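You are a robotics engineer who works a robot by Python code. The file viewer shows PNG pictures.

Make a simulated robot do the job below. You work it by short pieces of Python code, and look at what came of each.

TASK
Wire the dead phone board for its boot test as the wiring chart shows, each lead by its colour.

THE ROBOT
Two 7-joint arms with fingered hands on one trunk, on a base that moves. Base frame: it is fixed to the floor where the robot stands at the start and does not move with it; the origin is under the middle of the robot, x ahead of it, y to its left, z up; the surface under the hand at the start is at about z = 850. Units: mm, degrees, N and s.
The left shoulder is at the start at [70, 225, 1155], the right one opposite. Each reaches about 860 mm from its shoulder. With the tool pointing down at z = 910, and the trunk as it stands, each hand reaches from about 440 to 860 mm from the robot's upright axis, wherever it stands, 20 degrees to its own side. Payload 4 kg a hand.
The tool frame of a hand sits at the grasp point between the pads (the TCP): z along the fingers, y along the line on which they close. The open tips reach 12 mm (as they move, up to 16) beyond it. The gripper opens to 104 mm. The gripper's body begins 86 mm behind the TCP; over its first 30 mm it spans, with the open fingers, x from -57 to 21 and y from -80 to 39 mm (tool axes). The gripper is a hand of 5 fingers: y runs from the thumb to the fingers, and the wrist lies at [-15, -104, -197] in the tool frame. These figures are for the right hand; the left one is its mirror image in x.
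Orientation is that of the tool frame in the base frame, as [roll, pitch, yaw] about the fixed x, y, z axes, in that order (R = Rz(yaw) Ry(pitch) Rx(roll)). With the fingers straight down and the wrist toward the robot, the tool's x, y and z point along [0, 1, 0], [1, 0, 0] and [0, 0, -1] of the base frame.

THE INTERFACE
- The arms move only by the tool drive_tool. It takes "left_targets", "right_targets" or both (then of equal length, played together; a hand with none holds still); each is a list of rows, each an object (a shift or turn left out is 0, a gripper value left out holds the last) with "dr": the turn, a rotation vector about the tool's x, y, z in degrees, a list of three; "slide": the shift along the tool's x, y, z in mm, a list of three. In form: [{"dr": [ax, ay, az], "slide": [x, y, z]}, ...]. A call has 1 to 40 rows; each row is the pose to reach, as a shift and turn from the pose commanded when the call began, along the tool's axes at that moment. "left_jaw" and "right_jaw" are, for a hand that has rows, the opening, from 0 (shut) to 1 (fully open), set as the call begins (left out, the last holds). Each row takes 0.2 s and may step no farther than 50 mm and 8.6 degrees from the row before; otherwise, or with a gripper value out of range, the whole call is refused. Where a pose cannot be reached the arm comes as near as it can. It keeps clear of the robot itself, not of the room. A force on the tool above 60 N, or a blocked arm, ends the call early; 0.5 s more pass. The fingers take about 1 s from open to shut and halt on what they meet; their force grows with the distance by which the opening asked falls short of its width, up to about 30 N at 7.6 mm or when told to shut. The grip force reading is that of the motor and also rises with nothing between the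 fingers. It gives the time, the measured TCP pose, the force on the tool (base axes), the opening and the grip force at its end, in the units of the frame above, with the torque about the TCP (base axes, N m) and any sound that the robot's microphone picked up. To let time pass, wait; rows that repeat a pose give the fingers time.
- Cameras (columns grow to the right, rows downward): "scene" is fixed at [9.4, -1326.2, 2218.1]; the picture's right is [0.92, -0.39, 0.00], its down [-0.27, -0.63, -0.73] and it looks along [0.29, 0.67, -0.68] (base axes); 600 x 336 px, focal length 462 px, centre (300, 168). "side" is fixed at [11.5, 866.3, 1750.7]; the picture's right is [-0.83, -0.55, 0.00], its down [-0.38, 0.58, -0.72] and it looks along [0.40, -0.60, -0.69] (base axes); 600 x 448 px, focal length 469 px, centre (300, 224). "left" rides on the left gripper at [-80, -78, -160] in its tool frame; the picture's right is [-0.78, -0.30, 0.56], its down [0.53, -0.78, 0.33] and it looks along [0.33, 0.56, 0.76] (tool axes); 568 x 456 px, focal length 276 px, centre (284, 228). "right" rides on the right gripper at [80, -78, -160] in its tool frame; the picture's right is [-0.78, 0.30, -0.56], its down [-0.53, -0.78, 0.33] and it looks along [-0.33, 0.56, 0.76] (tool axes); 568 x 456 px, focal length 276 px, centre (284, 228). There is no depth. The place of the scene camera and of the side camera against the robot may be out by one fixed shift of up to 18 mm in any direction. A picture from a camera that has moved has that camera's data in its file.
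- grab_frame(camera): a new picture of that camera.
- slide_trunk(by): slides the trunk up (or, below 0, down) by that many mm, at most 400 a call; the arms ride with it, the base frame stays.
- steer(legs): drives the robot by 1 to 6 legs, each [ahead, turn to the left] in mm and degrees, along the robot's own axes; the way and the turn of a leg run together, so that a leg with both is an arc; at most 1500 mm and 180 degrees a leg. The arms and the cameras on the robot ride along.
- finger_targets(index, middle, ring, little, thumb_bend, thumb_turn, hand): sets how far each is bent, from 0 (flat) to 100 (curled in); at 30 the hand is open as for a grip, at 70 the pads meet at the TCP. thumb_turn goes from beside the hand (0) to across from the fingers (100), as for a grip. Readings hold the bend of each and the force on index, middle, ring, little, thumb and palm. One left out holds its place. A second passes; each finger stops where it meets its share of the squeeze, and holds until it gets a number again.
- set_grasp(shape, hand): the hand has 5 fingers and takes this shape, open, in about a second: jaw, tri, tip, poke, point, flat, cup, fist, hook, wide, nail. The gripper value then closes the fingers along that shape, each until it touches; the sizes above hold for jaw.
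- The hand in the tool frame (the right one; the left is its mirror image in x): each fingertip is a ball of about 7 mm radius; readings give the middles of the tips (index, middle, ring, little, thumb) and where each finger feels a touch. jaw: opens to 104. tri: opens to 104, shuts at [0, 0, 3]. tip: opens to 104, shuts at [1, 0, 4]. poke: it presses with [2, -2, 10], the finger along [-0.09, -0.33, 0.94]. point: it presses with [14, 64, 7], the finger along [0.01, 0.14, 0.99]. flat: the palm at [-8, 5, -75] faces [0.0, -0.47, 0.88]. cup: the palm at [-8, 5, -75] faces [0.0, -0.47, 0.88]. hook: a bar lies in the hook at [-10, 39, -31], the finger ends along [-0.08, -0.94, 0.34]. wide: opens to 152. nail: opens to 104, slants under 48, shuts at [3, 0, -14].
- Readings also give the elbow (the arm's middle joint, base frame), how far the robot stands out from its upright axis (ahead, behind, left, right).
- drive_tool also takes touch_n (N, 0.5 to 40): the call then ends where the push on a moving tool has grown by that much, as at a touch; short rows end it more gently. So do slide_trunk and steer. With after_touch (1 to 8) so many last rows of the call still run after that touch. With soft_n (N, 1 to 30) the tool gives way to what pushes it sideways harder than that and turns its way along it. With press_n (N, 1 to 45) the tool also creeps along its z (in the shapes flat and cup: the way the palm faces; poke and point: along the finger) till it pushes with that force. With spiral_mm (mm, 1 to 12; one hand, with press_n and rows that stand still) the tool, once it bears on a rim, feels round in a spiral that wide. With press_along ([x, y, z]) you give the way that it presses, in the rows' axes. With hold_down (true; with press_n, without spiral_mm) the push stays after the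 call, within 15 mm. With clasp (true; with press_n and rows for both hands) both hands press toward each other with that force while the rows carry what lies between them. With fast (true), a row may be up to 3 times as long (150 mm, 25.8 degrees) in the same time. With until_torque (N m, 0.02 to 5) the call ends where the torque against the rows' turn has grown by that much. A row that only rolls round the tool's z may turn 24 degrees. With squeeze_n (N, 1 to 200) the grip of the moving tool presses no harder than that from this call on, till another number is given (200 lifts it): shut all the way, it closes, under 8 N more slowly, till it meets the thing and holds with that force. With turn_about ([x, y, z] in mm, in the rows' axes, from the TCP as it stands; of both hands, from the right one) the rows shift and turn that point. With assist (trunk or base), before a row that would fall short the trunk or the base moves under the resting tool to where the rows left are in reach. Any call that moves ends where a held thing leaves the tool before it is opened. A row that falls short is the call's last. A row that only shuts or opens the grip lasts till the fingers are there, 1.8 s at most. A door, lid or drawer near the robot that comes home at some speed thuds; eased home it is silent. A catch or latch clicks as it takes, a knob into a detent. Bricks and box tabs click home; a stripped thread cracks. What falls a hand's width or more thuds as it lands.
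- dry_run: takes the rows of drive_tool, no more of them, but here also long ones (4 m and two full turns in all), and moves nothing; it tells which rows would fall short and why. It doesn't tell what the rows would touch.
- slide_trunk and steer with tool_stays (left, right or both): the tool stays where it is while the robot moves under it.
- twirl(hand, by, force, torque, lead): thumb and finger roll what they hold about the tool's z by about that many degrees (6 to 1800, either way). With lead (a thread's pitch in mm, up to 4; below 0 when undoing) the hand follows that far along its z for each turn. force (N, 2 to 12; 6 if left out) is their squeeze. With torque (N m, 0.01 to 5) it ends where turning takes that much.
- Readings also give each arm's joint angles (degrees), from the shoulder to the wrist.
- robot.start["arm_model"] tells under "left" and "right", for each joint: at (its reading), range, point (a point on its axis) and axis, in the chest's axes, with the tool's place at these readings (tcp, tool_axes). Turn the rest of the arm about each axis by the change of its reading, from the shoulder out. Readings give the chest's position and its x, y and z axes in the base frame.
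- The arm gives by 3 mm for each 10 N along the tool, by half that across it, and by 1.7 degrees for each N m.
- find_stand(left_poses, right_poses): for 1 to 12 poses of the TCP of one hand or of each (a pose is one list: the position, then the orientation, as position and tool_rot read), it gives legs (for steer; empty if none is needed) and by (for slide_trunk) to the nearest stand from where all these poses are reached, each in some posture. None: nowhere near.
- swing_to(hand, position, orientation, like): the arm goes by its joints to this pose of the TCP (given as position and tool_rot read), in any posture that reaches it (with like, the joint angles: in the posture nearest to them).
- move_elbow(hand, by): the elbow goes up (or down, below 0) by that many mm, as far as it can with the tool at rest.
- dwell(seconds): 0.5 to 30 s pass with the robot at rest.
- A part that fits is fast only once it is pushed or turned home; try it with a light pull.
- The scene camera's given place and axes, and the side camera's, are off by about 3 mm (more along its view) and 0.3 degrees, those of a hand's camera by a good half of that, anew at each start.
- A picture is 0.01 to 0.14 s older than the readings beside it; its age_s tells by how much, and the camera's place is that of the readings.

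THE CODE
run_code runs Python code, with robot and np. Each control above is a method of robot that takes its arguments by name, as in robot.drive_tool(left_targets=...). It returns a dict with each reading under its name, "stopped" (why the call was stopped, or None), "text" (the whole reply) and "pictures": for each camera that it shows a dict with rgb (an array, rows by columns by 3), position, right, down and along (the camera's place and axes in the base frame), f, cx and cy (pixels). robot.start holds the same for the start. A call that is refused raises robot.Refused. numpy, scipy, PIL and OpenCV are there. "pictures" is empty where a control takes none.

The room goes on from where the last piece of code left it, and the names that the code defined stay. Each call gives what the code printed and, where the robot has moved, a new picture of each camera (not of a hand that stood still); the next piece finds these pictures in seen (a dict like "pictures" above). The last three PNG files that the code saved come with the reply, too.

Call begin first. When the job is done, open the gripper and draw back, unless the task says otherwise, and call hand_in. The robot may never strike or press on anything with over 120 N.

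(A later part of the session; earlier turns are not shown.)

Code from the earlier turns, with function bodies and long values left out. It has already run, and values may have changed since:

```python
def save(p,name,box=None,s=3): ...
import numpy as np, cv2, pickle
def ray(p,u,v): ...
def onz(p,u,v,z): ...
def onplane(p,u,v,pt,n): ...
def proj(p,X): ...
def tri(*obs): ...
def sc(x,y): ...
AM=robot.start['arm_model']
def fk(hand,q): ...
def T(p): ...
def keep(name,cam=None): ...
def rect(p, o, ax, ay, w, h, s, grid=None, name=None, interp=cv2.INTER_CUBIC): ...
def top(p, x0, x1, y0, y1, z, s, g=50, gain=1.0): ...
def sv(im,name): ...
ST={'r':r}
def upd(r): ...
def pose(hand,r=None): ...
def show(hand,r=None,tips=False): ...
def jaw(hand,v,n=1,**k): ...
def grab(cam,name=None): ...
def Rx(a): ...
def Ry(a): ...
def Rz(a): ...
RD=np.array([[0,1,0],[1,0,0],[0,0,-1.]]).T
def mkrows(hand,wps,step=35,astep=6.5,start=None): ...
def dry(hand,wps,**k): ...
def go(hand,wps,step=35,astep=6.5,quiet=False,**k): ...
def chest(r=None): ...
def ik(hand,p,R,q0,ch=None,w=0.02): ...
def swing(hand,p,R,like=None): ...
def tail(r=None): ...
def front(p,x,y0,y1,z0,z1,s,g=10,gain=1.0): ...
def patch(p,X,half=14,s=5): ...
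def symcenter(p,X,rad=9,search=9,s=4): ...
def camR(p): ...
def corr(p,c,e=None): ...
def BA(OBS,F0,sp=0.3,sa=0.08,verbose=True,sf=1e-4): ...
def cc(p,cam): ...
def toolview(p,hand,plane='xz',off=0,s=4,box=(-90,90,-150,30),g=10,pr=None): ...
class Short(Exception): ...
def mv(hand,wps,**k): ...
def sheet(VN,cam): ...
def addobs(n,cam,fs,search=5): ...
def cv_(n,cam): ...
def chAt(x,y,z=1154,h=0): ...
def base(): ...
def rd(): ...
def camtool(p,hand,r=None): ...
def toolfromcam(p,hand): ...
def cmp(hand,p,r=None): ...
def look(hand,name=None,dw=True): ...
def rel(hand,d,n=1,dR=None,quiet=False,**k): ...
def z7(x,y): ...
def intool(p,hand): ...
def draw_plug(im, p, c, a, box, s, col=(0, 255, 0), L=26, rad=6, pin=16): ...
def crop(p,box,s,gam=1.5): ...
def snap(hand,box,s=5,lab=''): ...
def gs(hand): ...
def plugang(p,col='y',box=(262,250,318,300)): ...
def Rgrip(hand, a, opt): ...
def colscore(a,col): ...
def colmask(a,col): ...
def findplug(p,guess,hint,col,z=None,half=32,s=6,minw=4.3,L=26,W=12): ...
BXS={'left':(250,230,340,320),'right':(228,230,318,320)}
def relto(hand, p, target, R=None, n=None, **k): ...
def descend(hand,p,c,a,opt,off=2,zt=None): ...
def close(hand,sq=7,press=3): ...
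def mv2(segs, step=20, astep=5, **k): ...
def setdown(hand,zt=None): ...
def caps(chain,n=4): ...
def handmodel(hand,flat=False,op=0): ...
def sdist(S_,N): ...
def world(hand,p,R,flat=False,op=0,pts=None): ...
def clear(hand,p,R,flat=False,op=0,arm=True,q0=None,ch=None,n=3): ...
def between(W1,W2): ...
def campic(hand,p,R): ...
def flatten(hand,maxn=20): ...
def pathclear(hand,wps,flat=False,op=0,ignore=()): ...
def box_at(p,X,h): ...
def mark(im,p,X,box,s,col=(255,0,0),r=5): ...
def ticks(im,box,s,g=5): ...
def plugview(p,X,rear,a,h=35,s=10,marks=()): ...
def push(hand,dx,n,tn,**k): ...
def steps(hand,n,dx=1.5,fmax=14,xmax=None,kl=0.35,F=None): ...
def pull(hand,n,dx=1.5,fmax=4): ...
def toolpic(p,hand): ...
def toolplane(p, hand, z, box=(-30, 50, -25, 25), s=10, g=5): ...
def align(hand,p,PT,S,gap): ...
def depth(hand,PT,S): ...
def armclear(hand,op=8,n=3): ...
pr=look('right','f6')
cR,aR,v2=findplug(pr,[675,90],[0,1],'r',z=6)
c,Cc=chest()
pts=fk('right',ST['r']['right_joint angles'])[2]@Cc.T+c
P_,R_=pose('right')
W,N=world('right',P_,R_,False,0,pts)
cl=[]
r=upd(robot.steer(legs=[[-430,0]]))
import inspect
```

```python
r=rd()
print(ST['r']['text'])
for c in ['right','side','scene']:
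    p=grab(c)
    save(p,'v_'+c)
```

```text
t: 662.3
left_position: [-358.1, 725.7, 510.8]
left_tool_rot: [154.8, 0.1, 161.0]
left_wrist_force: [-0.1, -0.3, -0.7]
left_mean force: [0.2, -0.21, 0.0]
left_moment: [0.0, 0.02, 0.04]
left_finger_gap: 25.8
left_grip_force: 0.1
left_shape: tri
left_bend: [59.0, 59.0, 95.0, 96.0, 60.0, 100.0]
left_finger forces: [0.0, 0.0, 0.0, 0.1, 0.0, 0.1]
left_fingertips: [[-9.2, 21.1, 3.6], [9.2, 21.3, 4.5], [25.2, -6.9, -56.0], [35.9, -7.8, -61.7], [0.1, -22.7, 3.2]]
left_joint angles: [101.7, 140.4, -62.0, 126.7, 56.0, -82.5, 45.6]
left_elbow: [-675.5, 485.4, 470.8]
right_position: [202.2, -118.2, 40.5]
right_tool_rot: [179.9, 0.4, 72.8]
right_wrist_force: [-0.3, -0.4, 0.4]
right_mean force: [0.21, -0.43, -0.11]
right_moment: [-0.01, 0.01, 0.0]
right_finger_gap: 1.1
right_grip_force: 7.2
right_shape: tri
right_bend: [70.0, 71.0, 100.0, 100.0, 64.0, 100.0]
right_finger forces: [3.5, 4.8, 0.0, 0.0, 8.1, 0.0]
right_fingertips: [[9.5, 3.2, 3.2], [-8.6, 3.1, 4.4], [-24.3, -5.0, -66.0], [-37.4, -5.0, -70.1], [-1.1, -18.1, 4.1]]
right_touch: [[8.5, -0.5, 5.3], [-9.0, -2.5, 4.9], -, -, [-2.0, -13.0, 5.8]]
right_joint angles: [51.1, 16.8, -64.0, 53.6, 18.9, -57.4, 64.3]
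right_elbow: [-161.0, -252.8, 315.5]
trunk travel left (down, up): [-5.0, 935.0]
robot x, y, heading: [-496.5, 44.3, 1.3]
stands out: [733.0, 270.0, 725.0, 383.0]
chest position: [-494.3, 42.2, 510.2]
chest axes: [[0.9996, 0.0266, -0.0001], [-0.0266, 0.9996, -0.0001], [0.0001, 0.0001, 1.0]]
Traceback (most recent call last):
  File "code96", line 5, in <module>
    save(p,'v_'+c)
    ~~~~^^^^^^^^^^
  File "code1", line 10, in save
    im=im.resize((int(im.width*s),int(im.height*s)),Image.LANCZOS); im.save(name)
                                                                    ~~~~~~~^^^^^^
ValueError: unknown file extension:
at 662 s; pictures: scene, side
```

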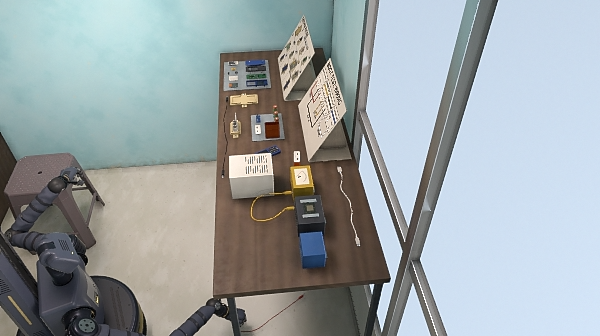

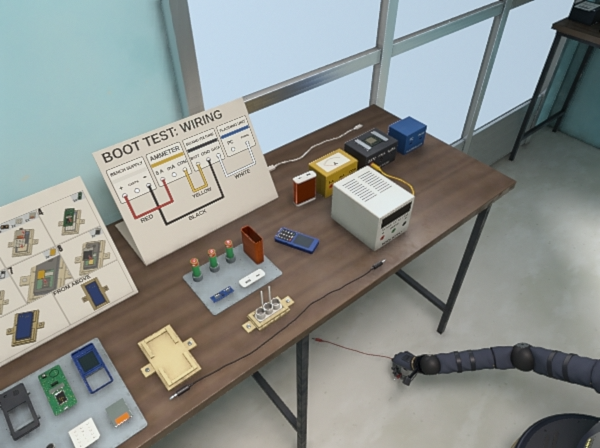

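```python
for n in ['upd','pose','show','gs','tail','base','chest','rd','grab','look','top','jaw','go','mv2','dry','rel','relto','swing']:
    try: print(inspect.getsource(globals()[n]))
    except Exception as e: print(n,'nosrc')
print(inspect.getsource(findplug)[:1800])
p=grab('right'); save(p,'a.png',s=2)
p=grab('left'); save(p,'b.png',s=1.5)
```

```text
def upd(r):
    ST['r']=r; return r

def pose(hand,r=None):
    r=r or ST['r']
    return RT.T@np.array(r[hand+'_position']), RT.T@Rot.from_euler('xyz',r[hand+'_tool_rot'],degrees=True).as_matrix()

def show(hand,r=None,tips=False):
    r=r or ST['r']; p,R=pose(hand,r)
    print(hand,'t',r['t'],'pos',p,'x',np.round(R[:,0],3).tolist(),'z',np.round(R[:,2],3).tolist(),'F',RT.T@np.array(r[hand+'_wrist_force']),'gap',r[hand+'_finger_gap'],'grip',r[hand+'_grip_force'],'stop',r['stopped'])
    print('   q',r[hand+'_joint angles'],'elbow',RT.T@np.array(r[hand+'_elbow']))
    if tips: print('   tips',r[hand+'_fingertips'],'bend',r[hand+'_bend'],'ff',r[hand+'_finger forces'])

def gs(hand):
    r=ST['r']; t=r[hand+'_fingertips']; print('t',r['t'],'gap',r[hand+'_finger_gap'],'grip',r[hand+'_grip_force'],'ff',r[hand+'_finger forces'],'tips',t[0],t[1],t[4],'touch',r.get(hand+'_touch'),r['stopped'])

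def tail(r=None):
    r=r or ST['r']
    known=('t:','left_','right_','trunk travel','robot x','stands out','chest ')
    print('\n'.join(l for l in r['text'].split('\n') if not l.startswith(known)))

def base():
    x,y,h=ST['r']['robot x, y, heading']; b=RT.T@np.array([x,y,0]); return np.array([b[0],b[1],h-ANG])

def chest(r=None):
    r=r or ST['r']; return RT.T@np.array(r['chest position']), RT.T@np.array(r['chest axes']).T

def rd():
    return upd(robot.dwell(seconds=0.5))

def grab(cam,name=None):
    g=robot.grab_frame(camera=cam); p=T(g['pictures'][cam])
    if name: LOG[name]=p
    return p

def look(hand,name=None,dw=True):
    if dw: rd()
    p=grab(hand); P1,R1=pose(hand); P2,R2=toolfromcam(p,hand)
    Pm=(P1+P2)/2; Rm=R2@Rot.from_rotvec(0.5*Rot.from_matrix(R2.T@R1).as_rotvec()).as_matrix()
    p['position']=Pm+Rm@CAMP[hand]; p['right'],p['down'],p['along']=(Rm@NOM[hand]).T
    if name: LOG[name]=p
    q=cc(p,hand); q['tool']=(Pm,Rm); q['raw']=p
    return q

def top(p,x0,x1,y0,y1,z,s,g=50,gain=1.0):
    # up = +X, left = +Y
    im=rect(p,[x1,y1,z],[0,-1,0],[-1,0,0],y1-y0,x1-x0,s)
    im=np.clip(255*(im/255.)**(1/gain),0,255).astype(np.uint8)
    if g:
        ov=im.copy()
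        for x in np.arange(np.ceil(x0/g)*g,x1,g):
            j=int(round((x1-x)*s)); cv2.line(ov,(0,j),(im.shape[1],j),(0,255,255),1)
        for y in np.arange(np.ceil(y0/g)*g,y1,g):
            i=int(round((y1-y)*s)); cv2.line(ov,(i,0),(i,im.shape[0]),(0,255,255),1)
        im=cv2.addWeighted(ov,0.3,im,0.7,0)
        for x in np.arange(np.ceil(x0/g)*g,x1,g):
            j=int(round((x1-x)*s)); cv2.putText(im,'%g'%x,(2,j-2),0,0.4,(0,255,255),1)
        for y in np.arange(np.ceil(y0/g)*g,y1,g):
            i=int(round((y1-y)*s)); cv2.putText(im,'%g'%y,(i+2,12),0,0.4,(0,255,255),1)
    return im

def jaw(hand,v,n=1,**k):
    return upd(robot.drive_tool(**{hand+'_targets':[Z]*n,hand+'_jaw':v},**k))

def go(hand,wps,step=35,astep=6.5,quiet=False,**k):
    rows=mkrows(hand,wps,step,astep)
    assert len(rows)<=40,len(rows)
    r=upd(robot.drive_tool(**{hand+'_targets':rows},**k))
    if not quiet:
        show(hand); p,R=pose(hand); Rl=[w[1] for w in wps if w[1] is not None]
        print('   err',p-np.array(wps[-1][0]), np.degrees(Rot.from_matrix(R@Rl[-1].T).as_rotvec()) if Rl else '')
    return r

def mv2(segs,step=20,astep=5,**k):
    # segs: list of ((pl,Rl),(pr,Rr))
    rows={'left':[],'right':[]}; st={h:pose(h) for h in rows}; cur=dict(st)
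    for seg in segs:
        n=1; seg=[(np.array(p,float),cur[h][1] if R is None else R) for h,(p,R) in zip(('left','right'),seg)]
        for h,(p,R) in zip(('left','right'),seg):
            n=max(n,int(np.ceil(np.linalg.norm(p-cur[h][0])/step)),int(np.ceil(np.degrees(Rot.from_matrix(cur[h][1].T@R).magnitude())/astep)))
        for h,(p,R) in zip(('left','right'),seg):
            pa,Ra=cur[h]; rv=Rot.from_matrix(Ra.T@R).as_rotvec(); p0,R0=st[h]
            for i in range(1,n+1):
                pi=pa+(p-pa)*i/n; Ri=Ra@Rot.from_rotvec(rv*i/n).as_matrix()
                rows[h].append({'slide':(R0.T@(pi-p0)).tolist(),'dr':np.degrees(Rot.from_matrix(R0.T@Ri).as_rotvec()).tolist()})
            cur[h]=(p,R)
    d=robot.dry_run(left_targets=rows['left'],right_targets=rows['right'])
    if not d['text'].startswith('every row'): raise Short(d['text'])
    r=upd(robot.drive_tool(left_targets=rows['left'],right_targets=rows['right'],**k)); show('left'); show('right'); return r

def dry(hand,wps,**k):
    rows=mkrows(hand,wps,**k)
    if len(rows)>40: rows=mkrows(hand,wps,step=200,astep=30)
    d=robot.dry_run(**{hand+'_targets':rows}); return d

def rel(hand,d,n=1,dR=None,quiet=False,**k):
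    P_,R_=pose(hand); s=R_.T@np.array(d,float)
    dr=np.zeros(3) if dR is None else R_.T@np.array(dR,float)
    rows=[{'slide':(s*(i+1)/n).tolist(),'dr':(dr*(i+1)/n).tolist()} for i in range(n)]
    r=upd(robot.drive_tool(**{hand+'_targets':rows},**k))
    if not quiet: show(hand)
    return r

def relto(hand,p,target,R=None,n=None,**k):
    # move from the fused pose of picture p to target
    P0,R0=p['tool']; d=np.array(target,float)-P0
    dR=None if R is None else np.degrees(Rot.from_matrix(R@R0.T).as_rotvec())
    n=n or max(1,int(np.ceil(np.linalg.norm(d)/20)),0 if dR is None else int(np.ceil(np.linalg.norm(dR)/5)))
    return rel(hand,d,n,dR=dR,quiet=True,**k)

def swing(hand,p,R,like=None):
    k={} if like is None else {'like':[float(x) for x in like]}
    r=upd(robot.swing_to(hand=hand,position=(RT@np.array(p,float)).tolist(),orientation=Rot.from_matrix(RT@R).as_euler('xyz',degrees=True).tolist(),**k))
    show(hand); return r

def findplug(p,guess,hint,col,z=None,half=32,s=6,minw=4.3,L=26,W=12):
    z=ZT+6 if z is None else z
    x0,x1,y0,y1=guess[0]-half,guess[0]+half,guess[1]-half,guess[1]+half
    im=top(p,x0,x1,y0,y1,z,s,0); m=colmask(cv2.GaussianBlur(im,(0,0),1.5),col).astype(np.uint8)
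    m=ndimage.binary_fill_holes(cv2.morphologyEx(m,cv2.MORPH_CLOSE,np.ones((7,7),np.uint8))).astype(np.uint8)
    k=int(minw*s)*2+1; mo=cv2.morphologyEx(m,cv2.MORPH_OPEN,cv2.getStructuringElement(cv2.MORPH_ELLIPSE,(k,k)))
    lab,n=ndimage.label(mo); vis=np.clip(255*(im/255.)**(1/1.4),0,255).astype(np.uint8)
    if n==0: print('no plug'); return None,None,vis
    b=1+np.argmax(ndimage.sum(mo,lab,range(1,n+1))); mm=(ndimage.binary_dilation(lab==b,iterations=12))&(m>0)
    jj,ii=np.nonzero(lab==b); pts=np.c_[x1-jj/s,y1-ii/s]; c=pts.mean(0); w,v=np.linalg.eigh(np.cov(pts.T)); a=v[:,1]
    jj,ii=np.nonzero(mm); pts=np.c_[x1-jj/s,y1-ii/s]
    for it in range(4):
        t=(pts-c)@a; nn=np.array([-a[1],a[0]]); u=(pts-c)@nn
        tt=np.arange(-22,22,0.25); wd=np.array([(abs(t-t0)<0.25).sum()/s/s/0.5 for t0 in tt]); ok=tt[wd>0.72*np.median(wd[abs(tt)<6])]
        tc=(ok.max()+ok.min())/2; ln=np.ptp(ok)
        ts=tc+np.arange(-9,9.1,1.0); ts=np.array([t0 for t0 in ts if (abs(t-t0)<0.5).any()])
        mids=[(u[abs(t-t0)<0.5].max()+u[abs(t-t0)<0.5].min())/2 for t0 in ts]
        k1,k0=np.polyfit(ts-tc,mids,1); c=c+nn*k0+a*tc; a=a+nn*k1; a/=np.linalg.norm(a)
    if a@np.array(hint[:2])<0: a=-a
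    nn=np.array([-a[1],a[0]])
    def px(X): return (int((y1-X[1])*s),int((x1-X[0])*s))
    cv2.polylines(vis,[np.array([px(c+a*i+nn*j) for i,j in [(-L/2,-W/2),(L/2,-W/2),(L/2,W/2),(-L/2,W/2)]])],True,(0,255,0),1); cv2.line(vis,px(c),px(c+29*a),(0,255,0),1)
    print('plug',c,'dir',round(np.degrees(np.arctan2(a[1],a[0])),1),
at 662 s; pictures: a.png, b.png
```

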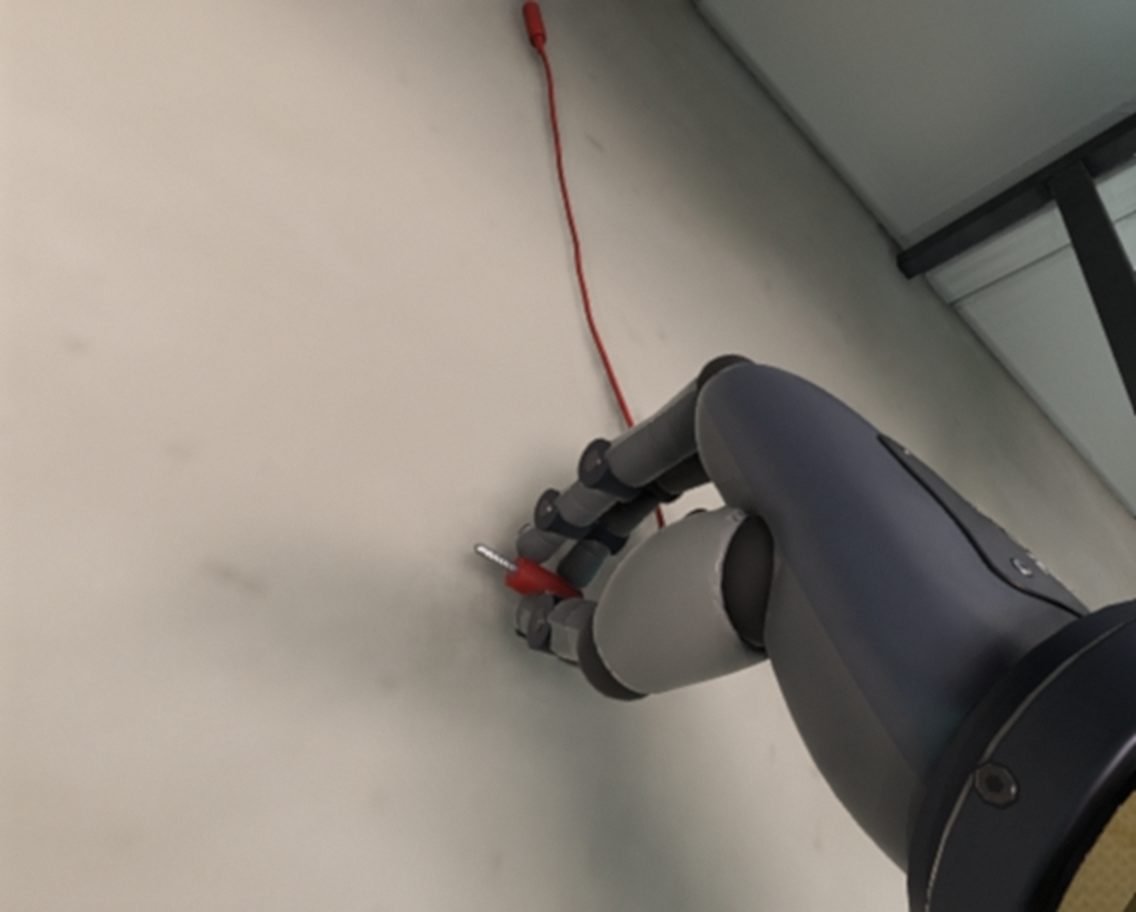

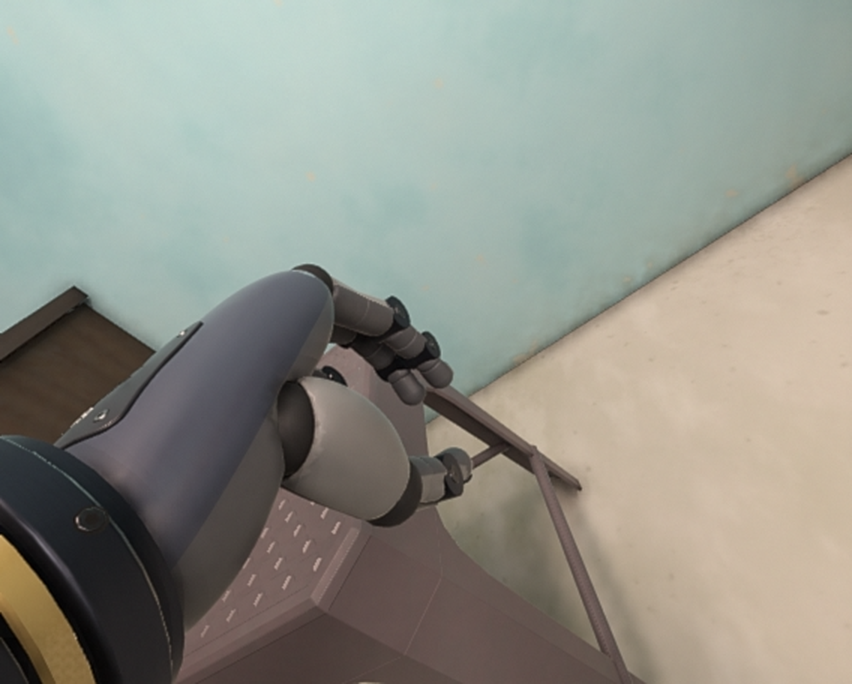

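```python
show('right'); print(base())
wps=[([130,50,40],Rz(20)@RD),([70,-120,40],Rz(50)@RD),([50,-290,40],Rz(50)@RD)]
d=dry('right',wps,step=25); print(d['text'][:400])
r=mv('right',wps,step=25); gs('right')
p=look('right'); save(p,'a.png',s=1.5)
sv(top(p,-50,500,-400,350,3,1.3,50,1.2),'b.png')
```

```text
right t 662.3 pos [228.2  -52.72  40.5 ] x [-0.002, 1.0, -0.007] z [0.002, -0.007, -1.0] F [-0.17 -0.47  0.4 ] gap 1.1 grip 7.2 stop None
   q [51.1, 16.8, -64.0, 53.6, 18.9, -57.4, 64.3] elbow [ -78.54 -289.24  315.5 ]
[-487.21 -105.35   18.6 ]
every row is in reach
right fingertips at the last pose, as now bent (base frame): [[-41.0, -282.0, 35.0], [-32.0, -297.0, 35.0], [-30.0, -315.0, 105.0], [-24.0, -325.0, 109.0], [-54.0, -302.0, 35.0]]
right t 666.9 pos [  50.26 -289.14   38.3 ] x [-0.765, 0.644, -0.002] z [0.002, 0.0, -1.0] F [-0.28  0.23  0.2 ] gap 0.0 grip 7.0 stop None
   q [42.5, 72.7, -84.4, 99.6, 60.8, -16.8, 7.7] elbow [-169.82 -560.45  426.5 ]
   err [ 0.26  0.86 -1.7 ] [ 0.01 -0.14 -0.1 ]
t 666.9 gap 0.0 grip 7.0 ff [2.9, 5.4, 0.0, 0.1, 7.9, 0.1] tips [9.5, 3.2, 3.2] [-8.7, 4.0, 3.7] [-3.5, -17.0, 4.6] touch [[9.8, -1.8, 5.3], [-9.2, -0.5, 6.3], None, None, [-2.0, -12.3, 6.4]] None
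at 668 s; pictures: scene, right, side, a.png, b.png
```

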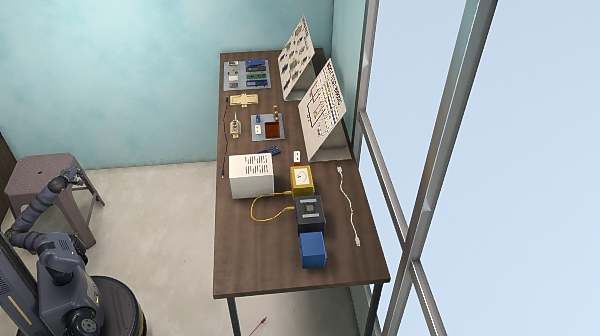

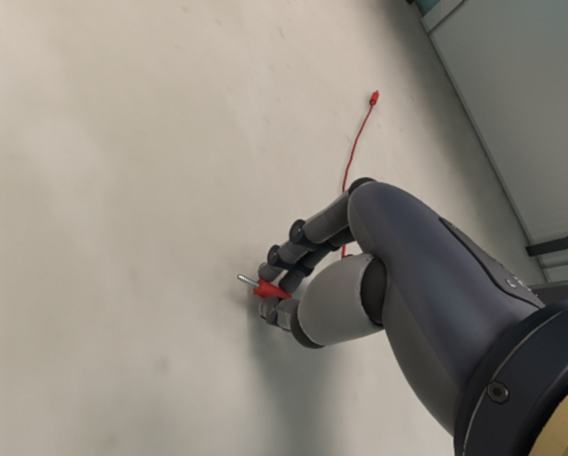

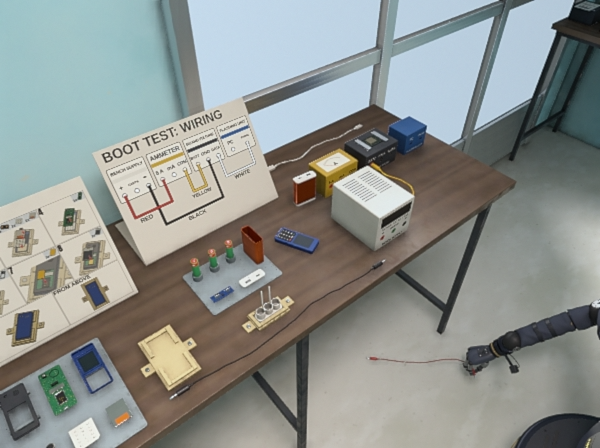

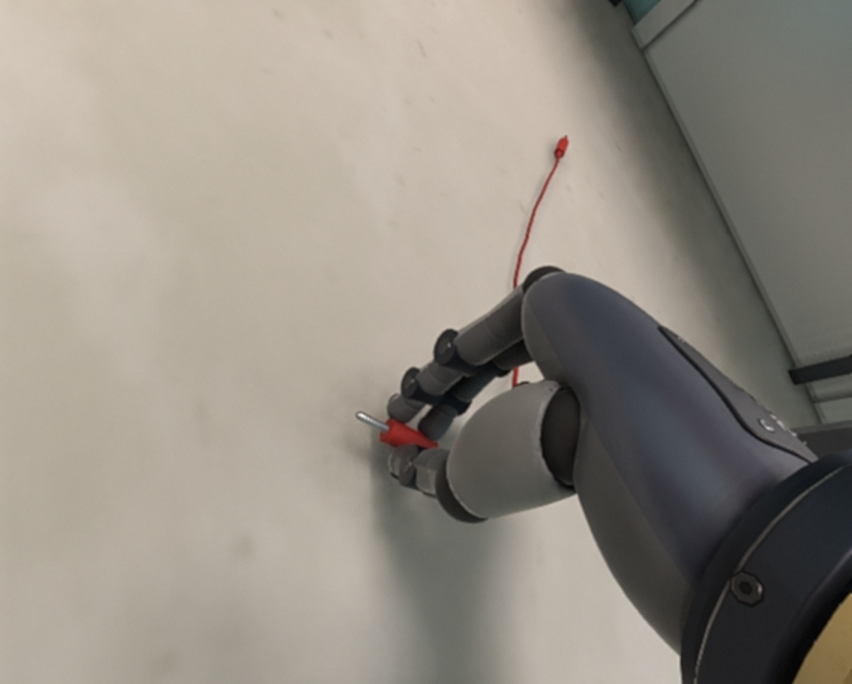

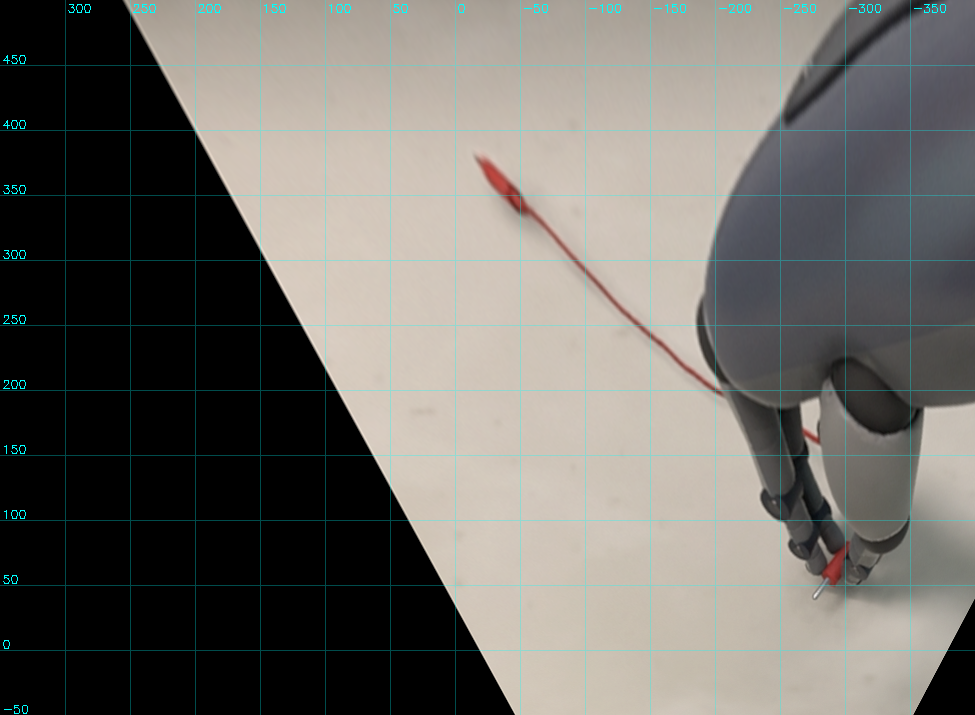

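```python
wps=[([-30,-380,34],Rz(40)@RD),([-110,-420,34],Rz(30)@RD)]
d=dry('right',wps,step=25); print(d['text'][:300])
r=mv('right',wps,step=25); gs('right')
setdown('right',zt=0)
rel('right',[0,0,60],3,quiet=True)
p=look('right')
sv(top(p,-200,400,-550,50,5,1.5,50,1.2),'b.png')
```

```text
every row is in reach
right fingertips at the last pose, as now bent (base frame): [[-230.0, -359.0, 31.0], [-225.0, -377.0, 31.0], [-230.0, -394.0, 101.0], [-229.0, -406.0, 105.0], [-247.0, -375.0, 31.0]]
right t 669.9 pos [-110.38 -421.07   35.4 ] x [-0.505, 0.863, 0.003] z [-0.002, 0.003, -1.0] F [0.57 0.18 0.7 ] gap 1.1 grip 6.8 stop None
   q [-18.5, 94.8, -57.0, 116.8, -55.5, -27.3, 133.2] elbow [-226.86 -605.98  518.  ]
   err [-0.38 -1.07  1.4 ] [0.17 0.1  0.3 ]
t 669.9 gap 1.1 grip 6.8 ff [2.6, 4.5, 0.1, 0.0, 7.0, 0.0] tips [9.5, 3.2, 3.2] [-8.1, 4.0, 2.4] [-1.7, -16.6, 3.1] touch [[9.1, -2.0, 5.4], [-8.5, -1.8, 5.7], None, None, [-1.3, -11.5, 6.1]] None
down at [-110.78 -420.78   14.  ]
t 673.6 gap 27.9 grip 0.0 ff [0.0, 0.0, 0.0, 0.0, 0.4, 0.0] tips [8.3, 20.9, 4.2] [-8.6, 20.7, 4.1] [0.2, -23.2, 3.1] touch [None, None, None, None, [4.0, -16.4, 6.3]] None
at 675 s; pictures: scene, right, side, b.png
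```

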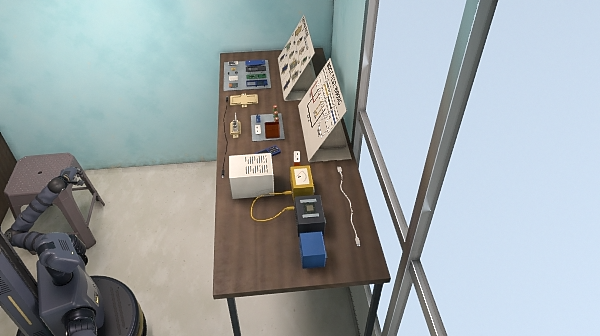

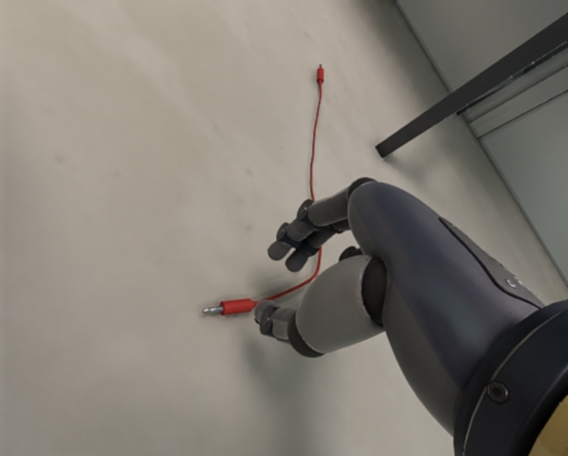

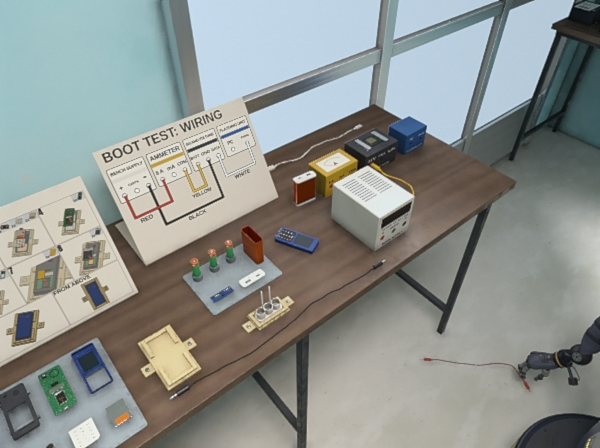

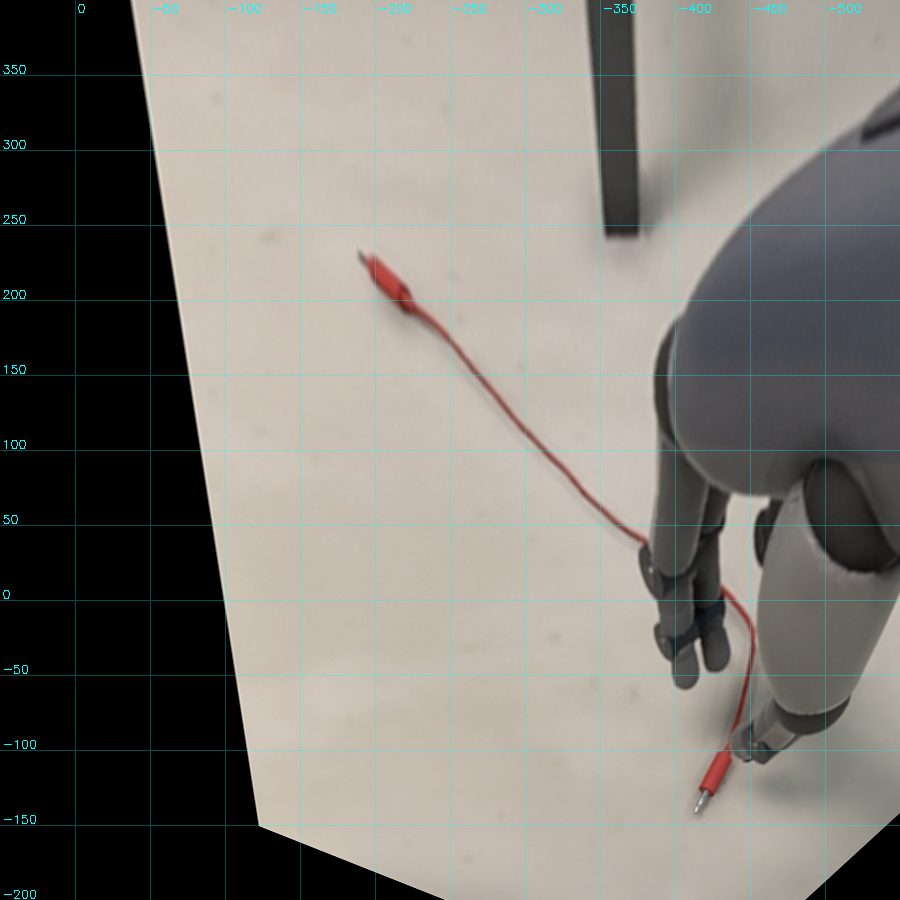

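```python
c1,a1,v1=findplug(p,(-115,-427),(-0.9,0.45),'r',z=6)
r=rel('right',[0,0,80],3,quiet=True)
r=upd(robot.steer(legs=[[0,-46]])); print(base(),r['stopped']); show('right'); show('left')
H=base()[2]
a2=np.array([np.cos(np.radians(42)),np.sin(np.radians(42))]); c2=np.array([213,-208.])
print(np.array(AM['right']['range']).tolist()); print(np.array(AM['left']['range']).tolist())
rng=np.random.default_rng(0)
def sols(hand,P_,R_,n=25,ch=None):
    rg=np.array(AM[hand]['range']); out=[]
    for i in range(n):
        q,e,pts=ik(hand,P_,R_,rng.uniform(rg[:,0],rg[:,1]),ch,w=0.002)
        if e<2: out.append((round(float(np.min(np.minimum(q-rg[:,0],rg[:,1]-q))),1),np.round(q).astype(int).tolist(),np.round(pts[3]).astype(int).tolist()))
    return sorted(out,reverse=True)
for s in sols('right',[c1[0],c1[1],8],Rgrip('right',a1,'B'))[:6]: print('R',s)
for s in sols('left',[c2[0],c2[1],8],Rgrip('left',a2,'B'))[:6]: print('L',s)
```

```text
plug [-114.76 -426.99] dir 152.1 len 26.5 w 10.6
[-485.48 -107.54  -27.2 ] None
right t 679.0 pos [-452.73 -592.01  152.8 ] x [0.284, 0.959, 0.002] z [-0.001, 0.002, -1.0] F [ 0.16  0.15 -0.3 ] gap 27.1 grip 0.0 stop None
   q [-11.6, 118.9, -64.1, 133.6, -60.8, -29.8, 148.8] elbow [-632.92 -619.12  649.8 ]
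left t 679.0 pos [-32.18 425.79 512.4 ] x [-0.669, 0.743, -0.002] z [0.316, 0.283, -0.906] F [-0.1  -0.03 -0.8 ] gap 25.8 grip 0.0 stop None
   q [101.7, 140.6, -62.3, 126.8, 55.9, -82.2, 45.7] elbow [-427.1   368.15  470.6 ]
[[-66.0, 170.0], [-23.0, 147.0], [-147.0, 147.0], [2.0, 144.0], [-164.0, 164.0], [-115.0, 115.0], [-172.0, 172.0]]
[[-66.0, 170.0], [-23.0, 147.0], [-147.0, 147.0], [2.0, 144.0], [-164.0, 164.0], [-115.0, 115.0], [-172.0, 172.0]]
R (21.3, [67, 8, -115, 72, -115, 94, -13], [-272, -502, 375])
R (19.6, [65, 9, -112, 72, -118, 95, -14], [-277, -503, 367])
R (10.7, [58, 11, -100, 72, 51, -102, 161], [-300, -504, 334])
R (7.9, [51, 11, -89, 72, 40, -107, 156], [-319, -497, 307])
R (7.4, [17, -13, -23, 72, -39, -108, 110], [-389, -319, 210])
R (7.0, [17, -12, -24, 72, -38, -108, 110], [-390, -322, 210])
L (51.1, [46, 28, -59, 53, 56, -36, -2], [-57, 83, 309])
L (51.1, [46, 28, -61, 53, 57, -35, -1], [-55, 83, 312])
L (32.6, [69, 29, -114, 53, 83, -15, 16], [-7, 63, 397])
L (30.3, [70, 29, -117, 53, 85, -14, 17], [-6, 61, 400])
L (27.7, [71, 29, -119, 53, 86, -13, 17], [-5, 58, 404])
L (14.2, [33, 12, -11, 53, -150, 50, 156], [-116, 26, 251])
at 679 s; pictures: scene, right, left, side
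```

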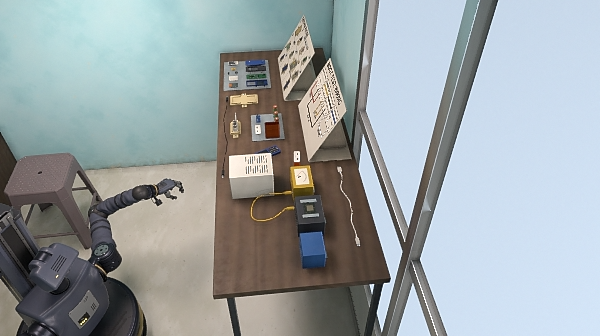

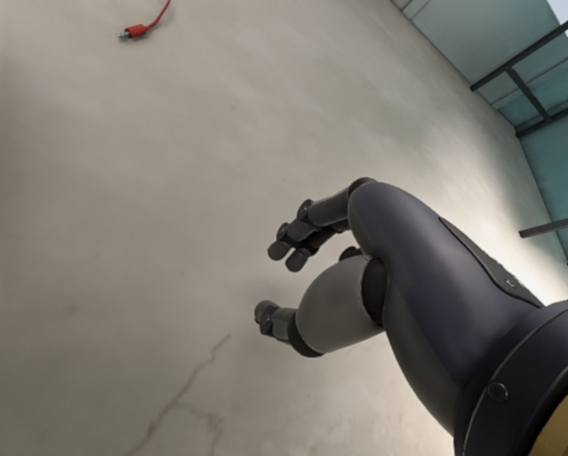

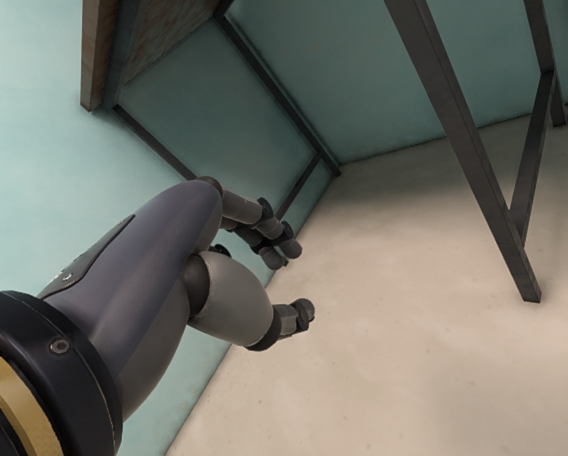

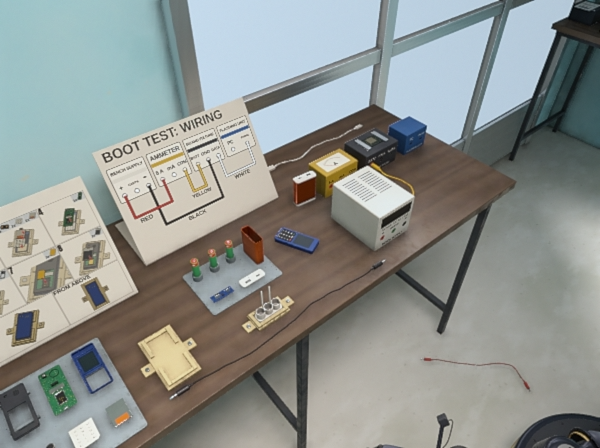

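```python
RL=Rgrip('left',a1,'A')
S_=sols('left',[c1[0],c1[1],8],RL)
for s in S_[:6]: print('L',s)
S2=sols('left',[c1[0],c1[1],150],RL)
for s in S2[:6]: print('L150',s)
```

```text
L (28.1, [59, 5, -100, 62, -85, 35, 135], [-63, -62, 339])
L (27.0, [64, 4, -108, 62, -76, 30, 134], [-55, -72, 359])
L (26.5, [65, 4, -111, 62, -73, 29, 133], [-54, -76, 365])
L (25.7, [41, 3, -65, 62, 66, -54, -50], [-121, -45, 266])
L (21.9, [72, 0, -125, 62, 129, -21, -57], [-50, -99, 399])
L (21.1, [73, -1, -126, 62, -49, 21, 123], [-51, -101, 401])
L150 (35.3, [70, 12, -91, 82, 86, -48, -26], [-23, -36, 397])
L150 (35.3, [68, 12, -89, 82, 84, -49, -26], [-26, -35, 388])
L150 (35.2, [66, 12, -86, 82, 83, -51, -26], [-29, -34, 380])
L150 (25.0, [91, 6, -122, 82, -60, 25, 145], [-17, -78, 507])
L150 (24.7, [41, 2, -49, 82, -125, 78, 142], [-120, -49, 269])
L150 (22.1, [53, 9, -68, 82, -111, 65, 150], [-65, -33, 319])
at 679 s; pictures: none, as the robot has not moved
```

```python
swing('left',[-20,0,330],Rz(-50)@RD,like=[70,40,-70,90,70,-50,0])
swing('left',[c1[0],c1[1],150],RL,like=[66,12,-86,82,83,-51,-26])
mv('left',[([c1[0],c1[1],55],RL)])
p=look('left'); c1,a1,v=findplug(p,c1,a1,'r',z=6); sv(v,'a.png'); gs('left')
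```

```text
left t 681.0 pos [-21.69  -0.99 330.1 ] x [0.768, 0.64, -0.002] z [-0.001, -0.001, -1.0] F [0.29 0.09 0.3 ] gap 26.0 grip 0.1 stop None
   q [67.9, 102.0, -66.6, 142.6, 80.2, -52.8, 23.8] elbow [-204.77  367.22  538.5 ]
left t 684.4 pos [-114.74 -427.25  149.9 ] x [0.883, -0.469, 0.0] z [0.002, 0.003, -1.0] F [ 0.24 -0.76 -0.2 ] gap 26.0 grip 0.1 stop None
   q [64.5, 11.8, -84.0, 82.1, 80.7, -53.1, -26.4] elbow [-31.31 -33.63 370.1 ]
left t 685.5 pos [-113.82 -427.17   52.3 ] x [0.884, -0.468, 0.0] z [-0.002, -0.003, -1.0] F [0.35 0.21 0.  ] gap 26.0 grip 0.1 stop None
   q [56.0, 8.4, -86.5, 69.6, 81.1, -45.3, -38.0] elbow [-62.7 -38.8 329.4]
   err [ 0.94 -0.18 -2.7 ] [-0.18  0.09  0.03]
plug [-115.91 -429.51] dir 152.4 len 26.8 w 11.5
t 686.0 gap 26.0 grip 0.1 ff [0.0, 0.0, 0.0, 0.0, 0.0, 0.0] tips [-9.2, 21.1, 3.6] [9.2, 21.3, 4.5] [0.1, -22.7, 3.2] touch None None
at 686 s; pictures: scene, left, side, a.png
```

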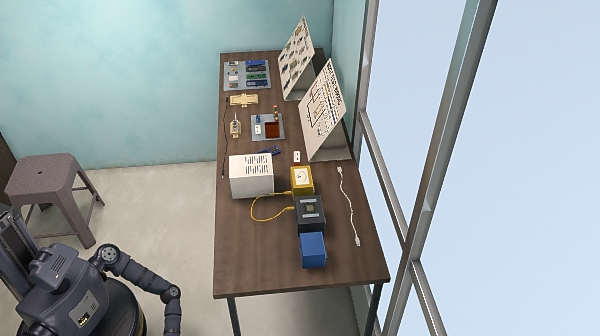

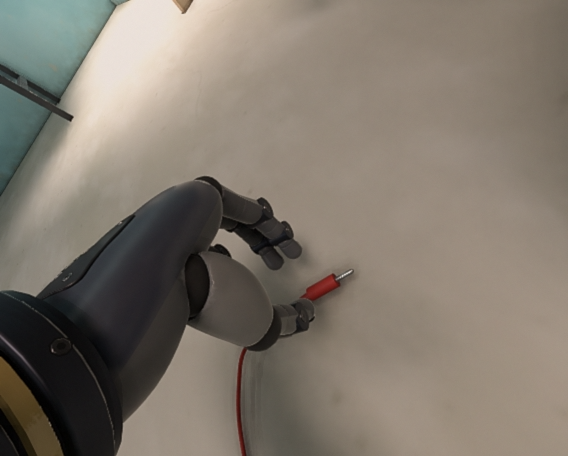

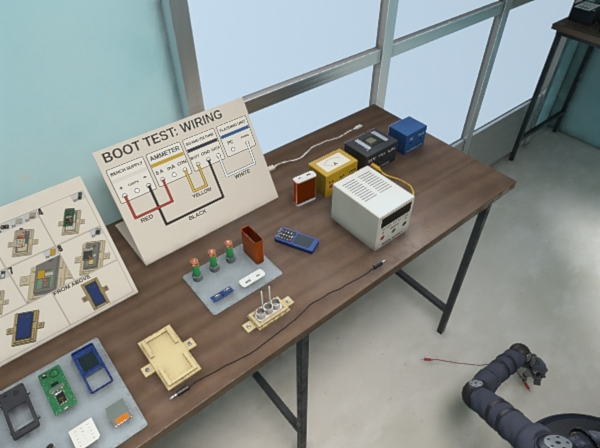

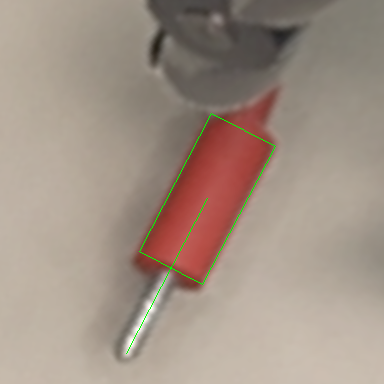

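```python
descend('left',p,c1,a1,'A',off=1,zt=0); close('left')
rel('left',[0,0,16],2,quiet=True); gs('left')
mv('left',[([-70,-490,28],Rz(55)@RL),([-62,-510,28],Rz(88)@RL)],step=20,astep=6.5); gs('left')
setdown('left',zt=0); rel('left',[0,0,45],3,quiet=True)
p=look('left'); c1,a1,v=findplug(p,(-62,-510),(-0.5,-0.87),'r',z=6); sv(v,'a.png')
```

```text
target [-115.02 -429.97] at [-116.37 -429.75   13.  ]
t 689.3 gap 28.4 grip 0.0 ff [0.0, 0.0, 0.0, 0.1, 0.1, 0.0] tips [-9.2, 21.1, 3.6] [9.2, 21.3, 4.5] [0.6, -22.5, 3.2] touch None stopped in row 7 (left hand): the force on the tool changed by as much as was asked; the commanded pose now lies on the row's line, as far along as the tool got
t 692.2 gap 4.4 grip 7.3 ff [4.6, 2.8, 0.0, 0.0, 8.1, 0.0] tips [-10.1, 8.2, 6.0] [9.1, 9.7, 3.9] [-0.4, -13.2, 3.1] touch [[-9.2, 4.2, 6.3], [8.9, 3.5, 6.5], None, None, [-0.1, -7.7, 5.6]] None
t 692.9 gap 4.3 grip 7.0 ff [3.7, 2.9, 0.0, 0.1, 6.6, 0.0] tips [-10.1, 8.2, 6.0] [9.1, 9.7, 3.9] [-0.4, -13.2, 3.1] touch [[-9.3, 4.5, 5.6], [9.2, 4.7, 6.5], None, None, [-0.4, -8.7, 5.6]] None
left t 696.4 pos [ -62.52 -508.81   27.9 ] x [0.497, 0.868, 0.007] z [0.0, 0.008, -1.0] F [-0.08 -0.76 -0.5 ] gap 4.0 grip 6.7 stop None
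   q [51.2, -15.8, -84.9, 45.1, 14.9, -61.7, 76.0] elbow [-147.49 -148.9   316.9 ]
   err [-0.52  1.19 -0.1 ] [ 0.45 -0.03  0.13]
t 696.4 gap 4.0 grip 6.7 ff [3.5, 3.6, 0.0, 0.0, 6.8, 0.0] tips [-10.1, 8.2, 6.0] [9.1, 9.7, 3.9] [1.3, -13.4, 2.6] touch [[-9.0, 2.5, 6.6], [9.2, 3.7, 6.3], None, None, [1.5, -6.7, 4.9]] None
down at [ -63.15 -510.16   14.3 ]
t 701.1 gap 29.2 grip 0.1 ff [0.0, 0.0, 0.0, 0.1, 0.0, 0.0] tips [-8.7, 21.4, 4.7] [9.1, 21.1, 3.9] [0.0, -22.1, 3.5] touch None None
plug [ -68.96 -505.12] dir -118.0 len 27.5 w 11.9
at 703 s; pictures: scene, left, side, a.png
```

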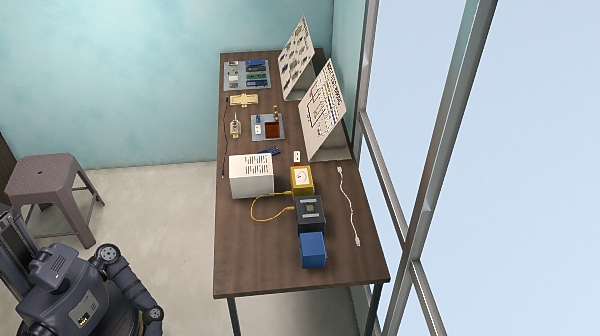

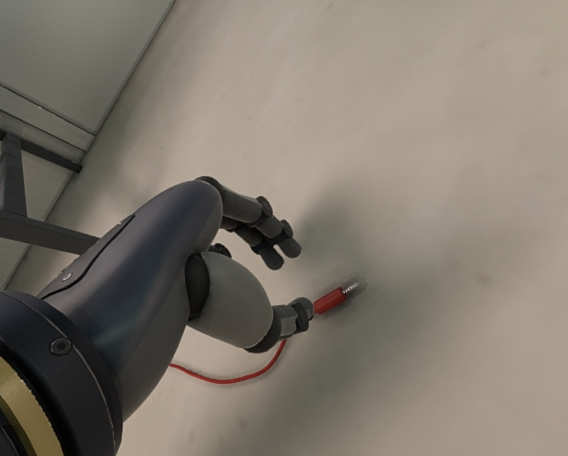

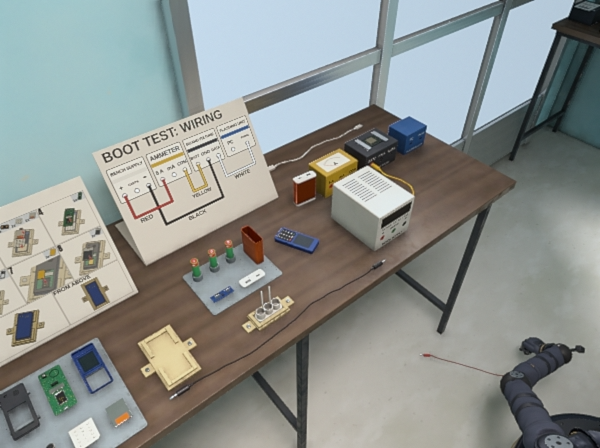

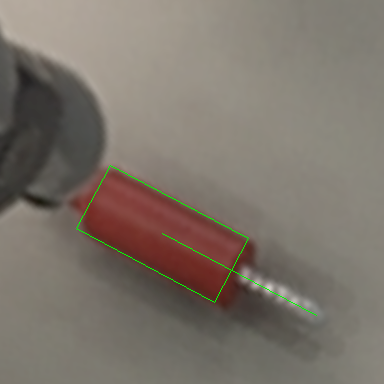

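```python
RL2=Rgrip('left',a2,'B')
mv('left',[([0,-400,130],Rz(-28)@RD),([c2[0]-15*a2[0],c2[1]-15*a2[1],130],RL2),([c2[0]+18*a2[0],c2[1]+18*a2[1],55],RL2)])
RR1=Rgrip('right',a1,'B')
for s in sols('right',[c1[0],c1[1],8],RR1)[:5]: print('R',s)
swing('right',[c1[0],c1[1],150],RR1,like=[45,40,-60,90,40,-50,60])
mv('right',[([c1[0]+18*a1[0],c1[1]+18*a1[1],55],RR1)])
pl=look('left'); pr=look('right',dw=False)
c2,a2,v2=findplug(pl,c2,a2,'r',z=6); c1,a1,v1=findplug(pr,c1,a1,'r',z=6); sv(np.hstack([v2,v1]),'a.png')
```

```text
left t 706.4 pos [ 227.14 -195.6    55.5 ] x [0.745, 0.667, 0.0] z [-0.001, 0.001, -1.0] F [ 0.57  0.18 -0.4 ] gap 29.2 grip 0.0 stop None
   q [63.5, 35.9, -91.0, 58.9, 73.3, -28.2, 9.4] elbow [-15.25 103.76 388.4 ]
   err [0.77 0.35 0.5 ] [ 0.07  0.07 -0.2 ]
R (52.5, [27, 30, -53, 88, 10, -59, 53], [-467, -537, 254])
R (50.8, [24, 28, -49, 88, 9, -59, 50], [-471, -527, 245])
R (47.2, [20, 24, -41, 88, 7, -60, 43], [-476, -504, 230])
R (39.4, [63, 35, -108, 88, 20, -50, 92], [-386, -608, 378])
R (36.6, [13, 14, -25, 88, 1, -61, 28], [-478, -442, 202])
right t 709.6 pos [ -68.2  -504.71  150.  ] x [0.468, 0.884, -0.002] z [-0.004, 0.0, -1.0] F [-0.14 -0.57  0.2 ] gap 27.1 grip 0.1 stop None
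   q [46.2, 40.9, -63.8, 106.6, 26.4, -74.3, 60.9] elbow [-446.16 -609.76  336.4 ]
right t 710.5 pos [ -77.81 -520.59   55.9 ] x [0.468, 0.884, 0.0] z [-0.002, 0.001, -1.0] F [ 0.66 -0.11 -0.2 ] gap 27.1 grip 0.1 stop None
   q [39.2, 39.8, -67.1, 96.1, 19.0, -60.9, 62.6] elbow [-460.2 -593.6  306.1]
   err [-0.41  0.43  0.9 ] [0.05 0.09 0.08]
plug [ 221.3  -225.01] dir 46.3 len 27.2 w 12.0
plug [ -71.58 -507.41] dir -117.9 len 27.2 w 11.4
at 711 s; pictures: scene, right, left, side, a.png
```

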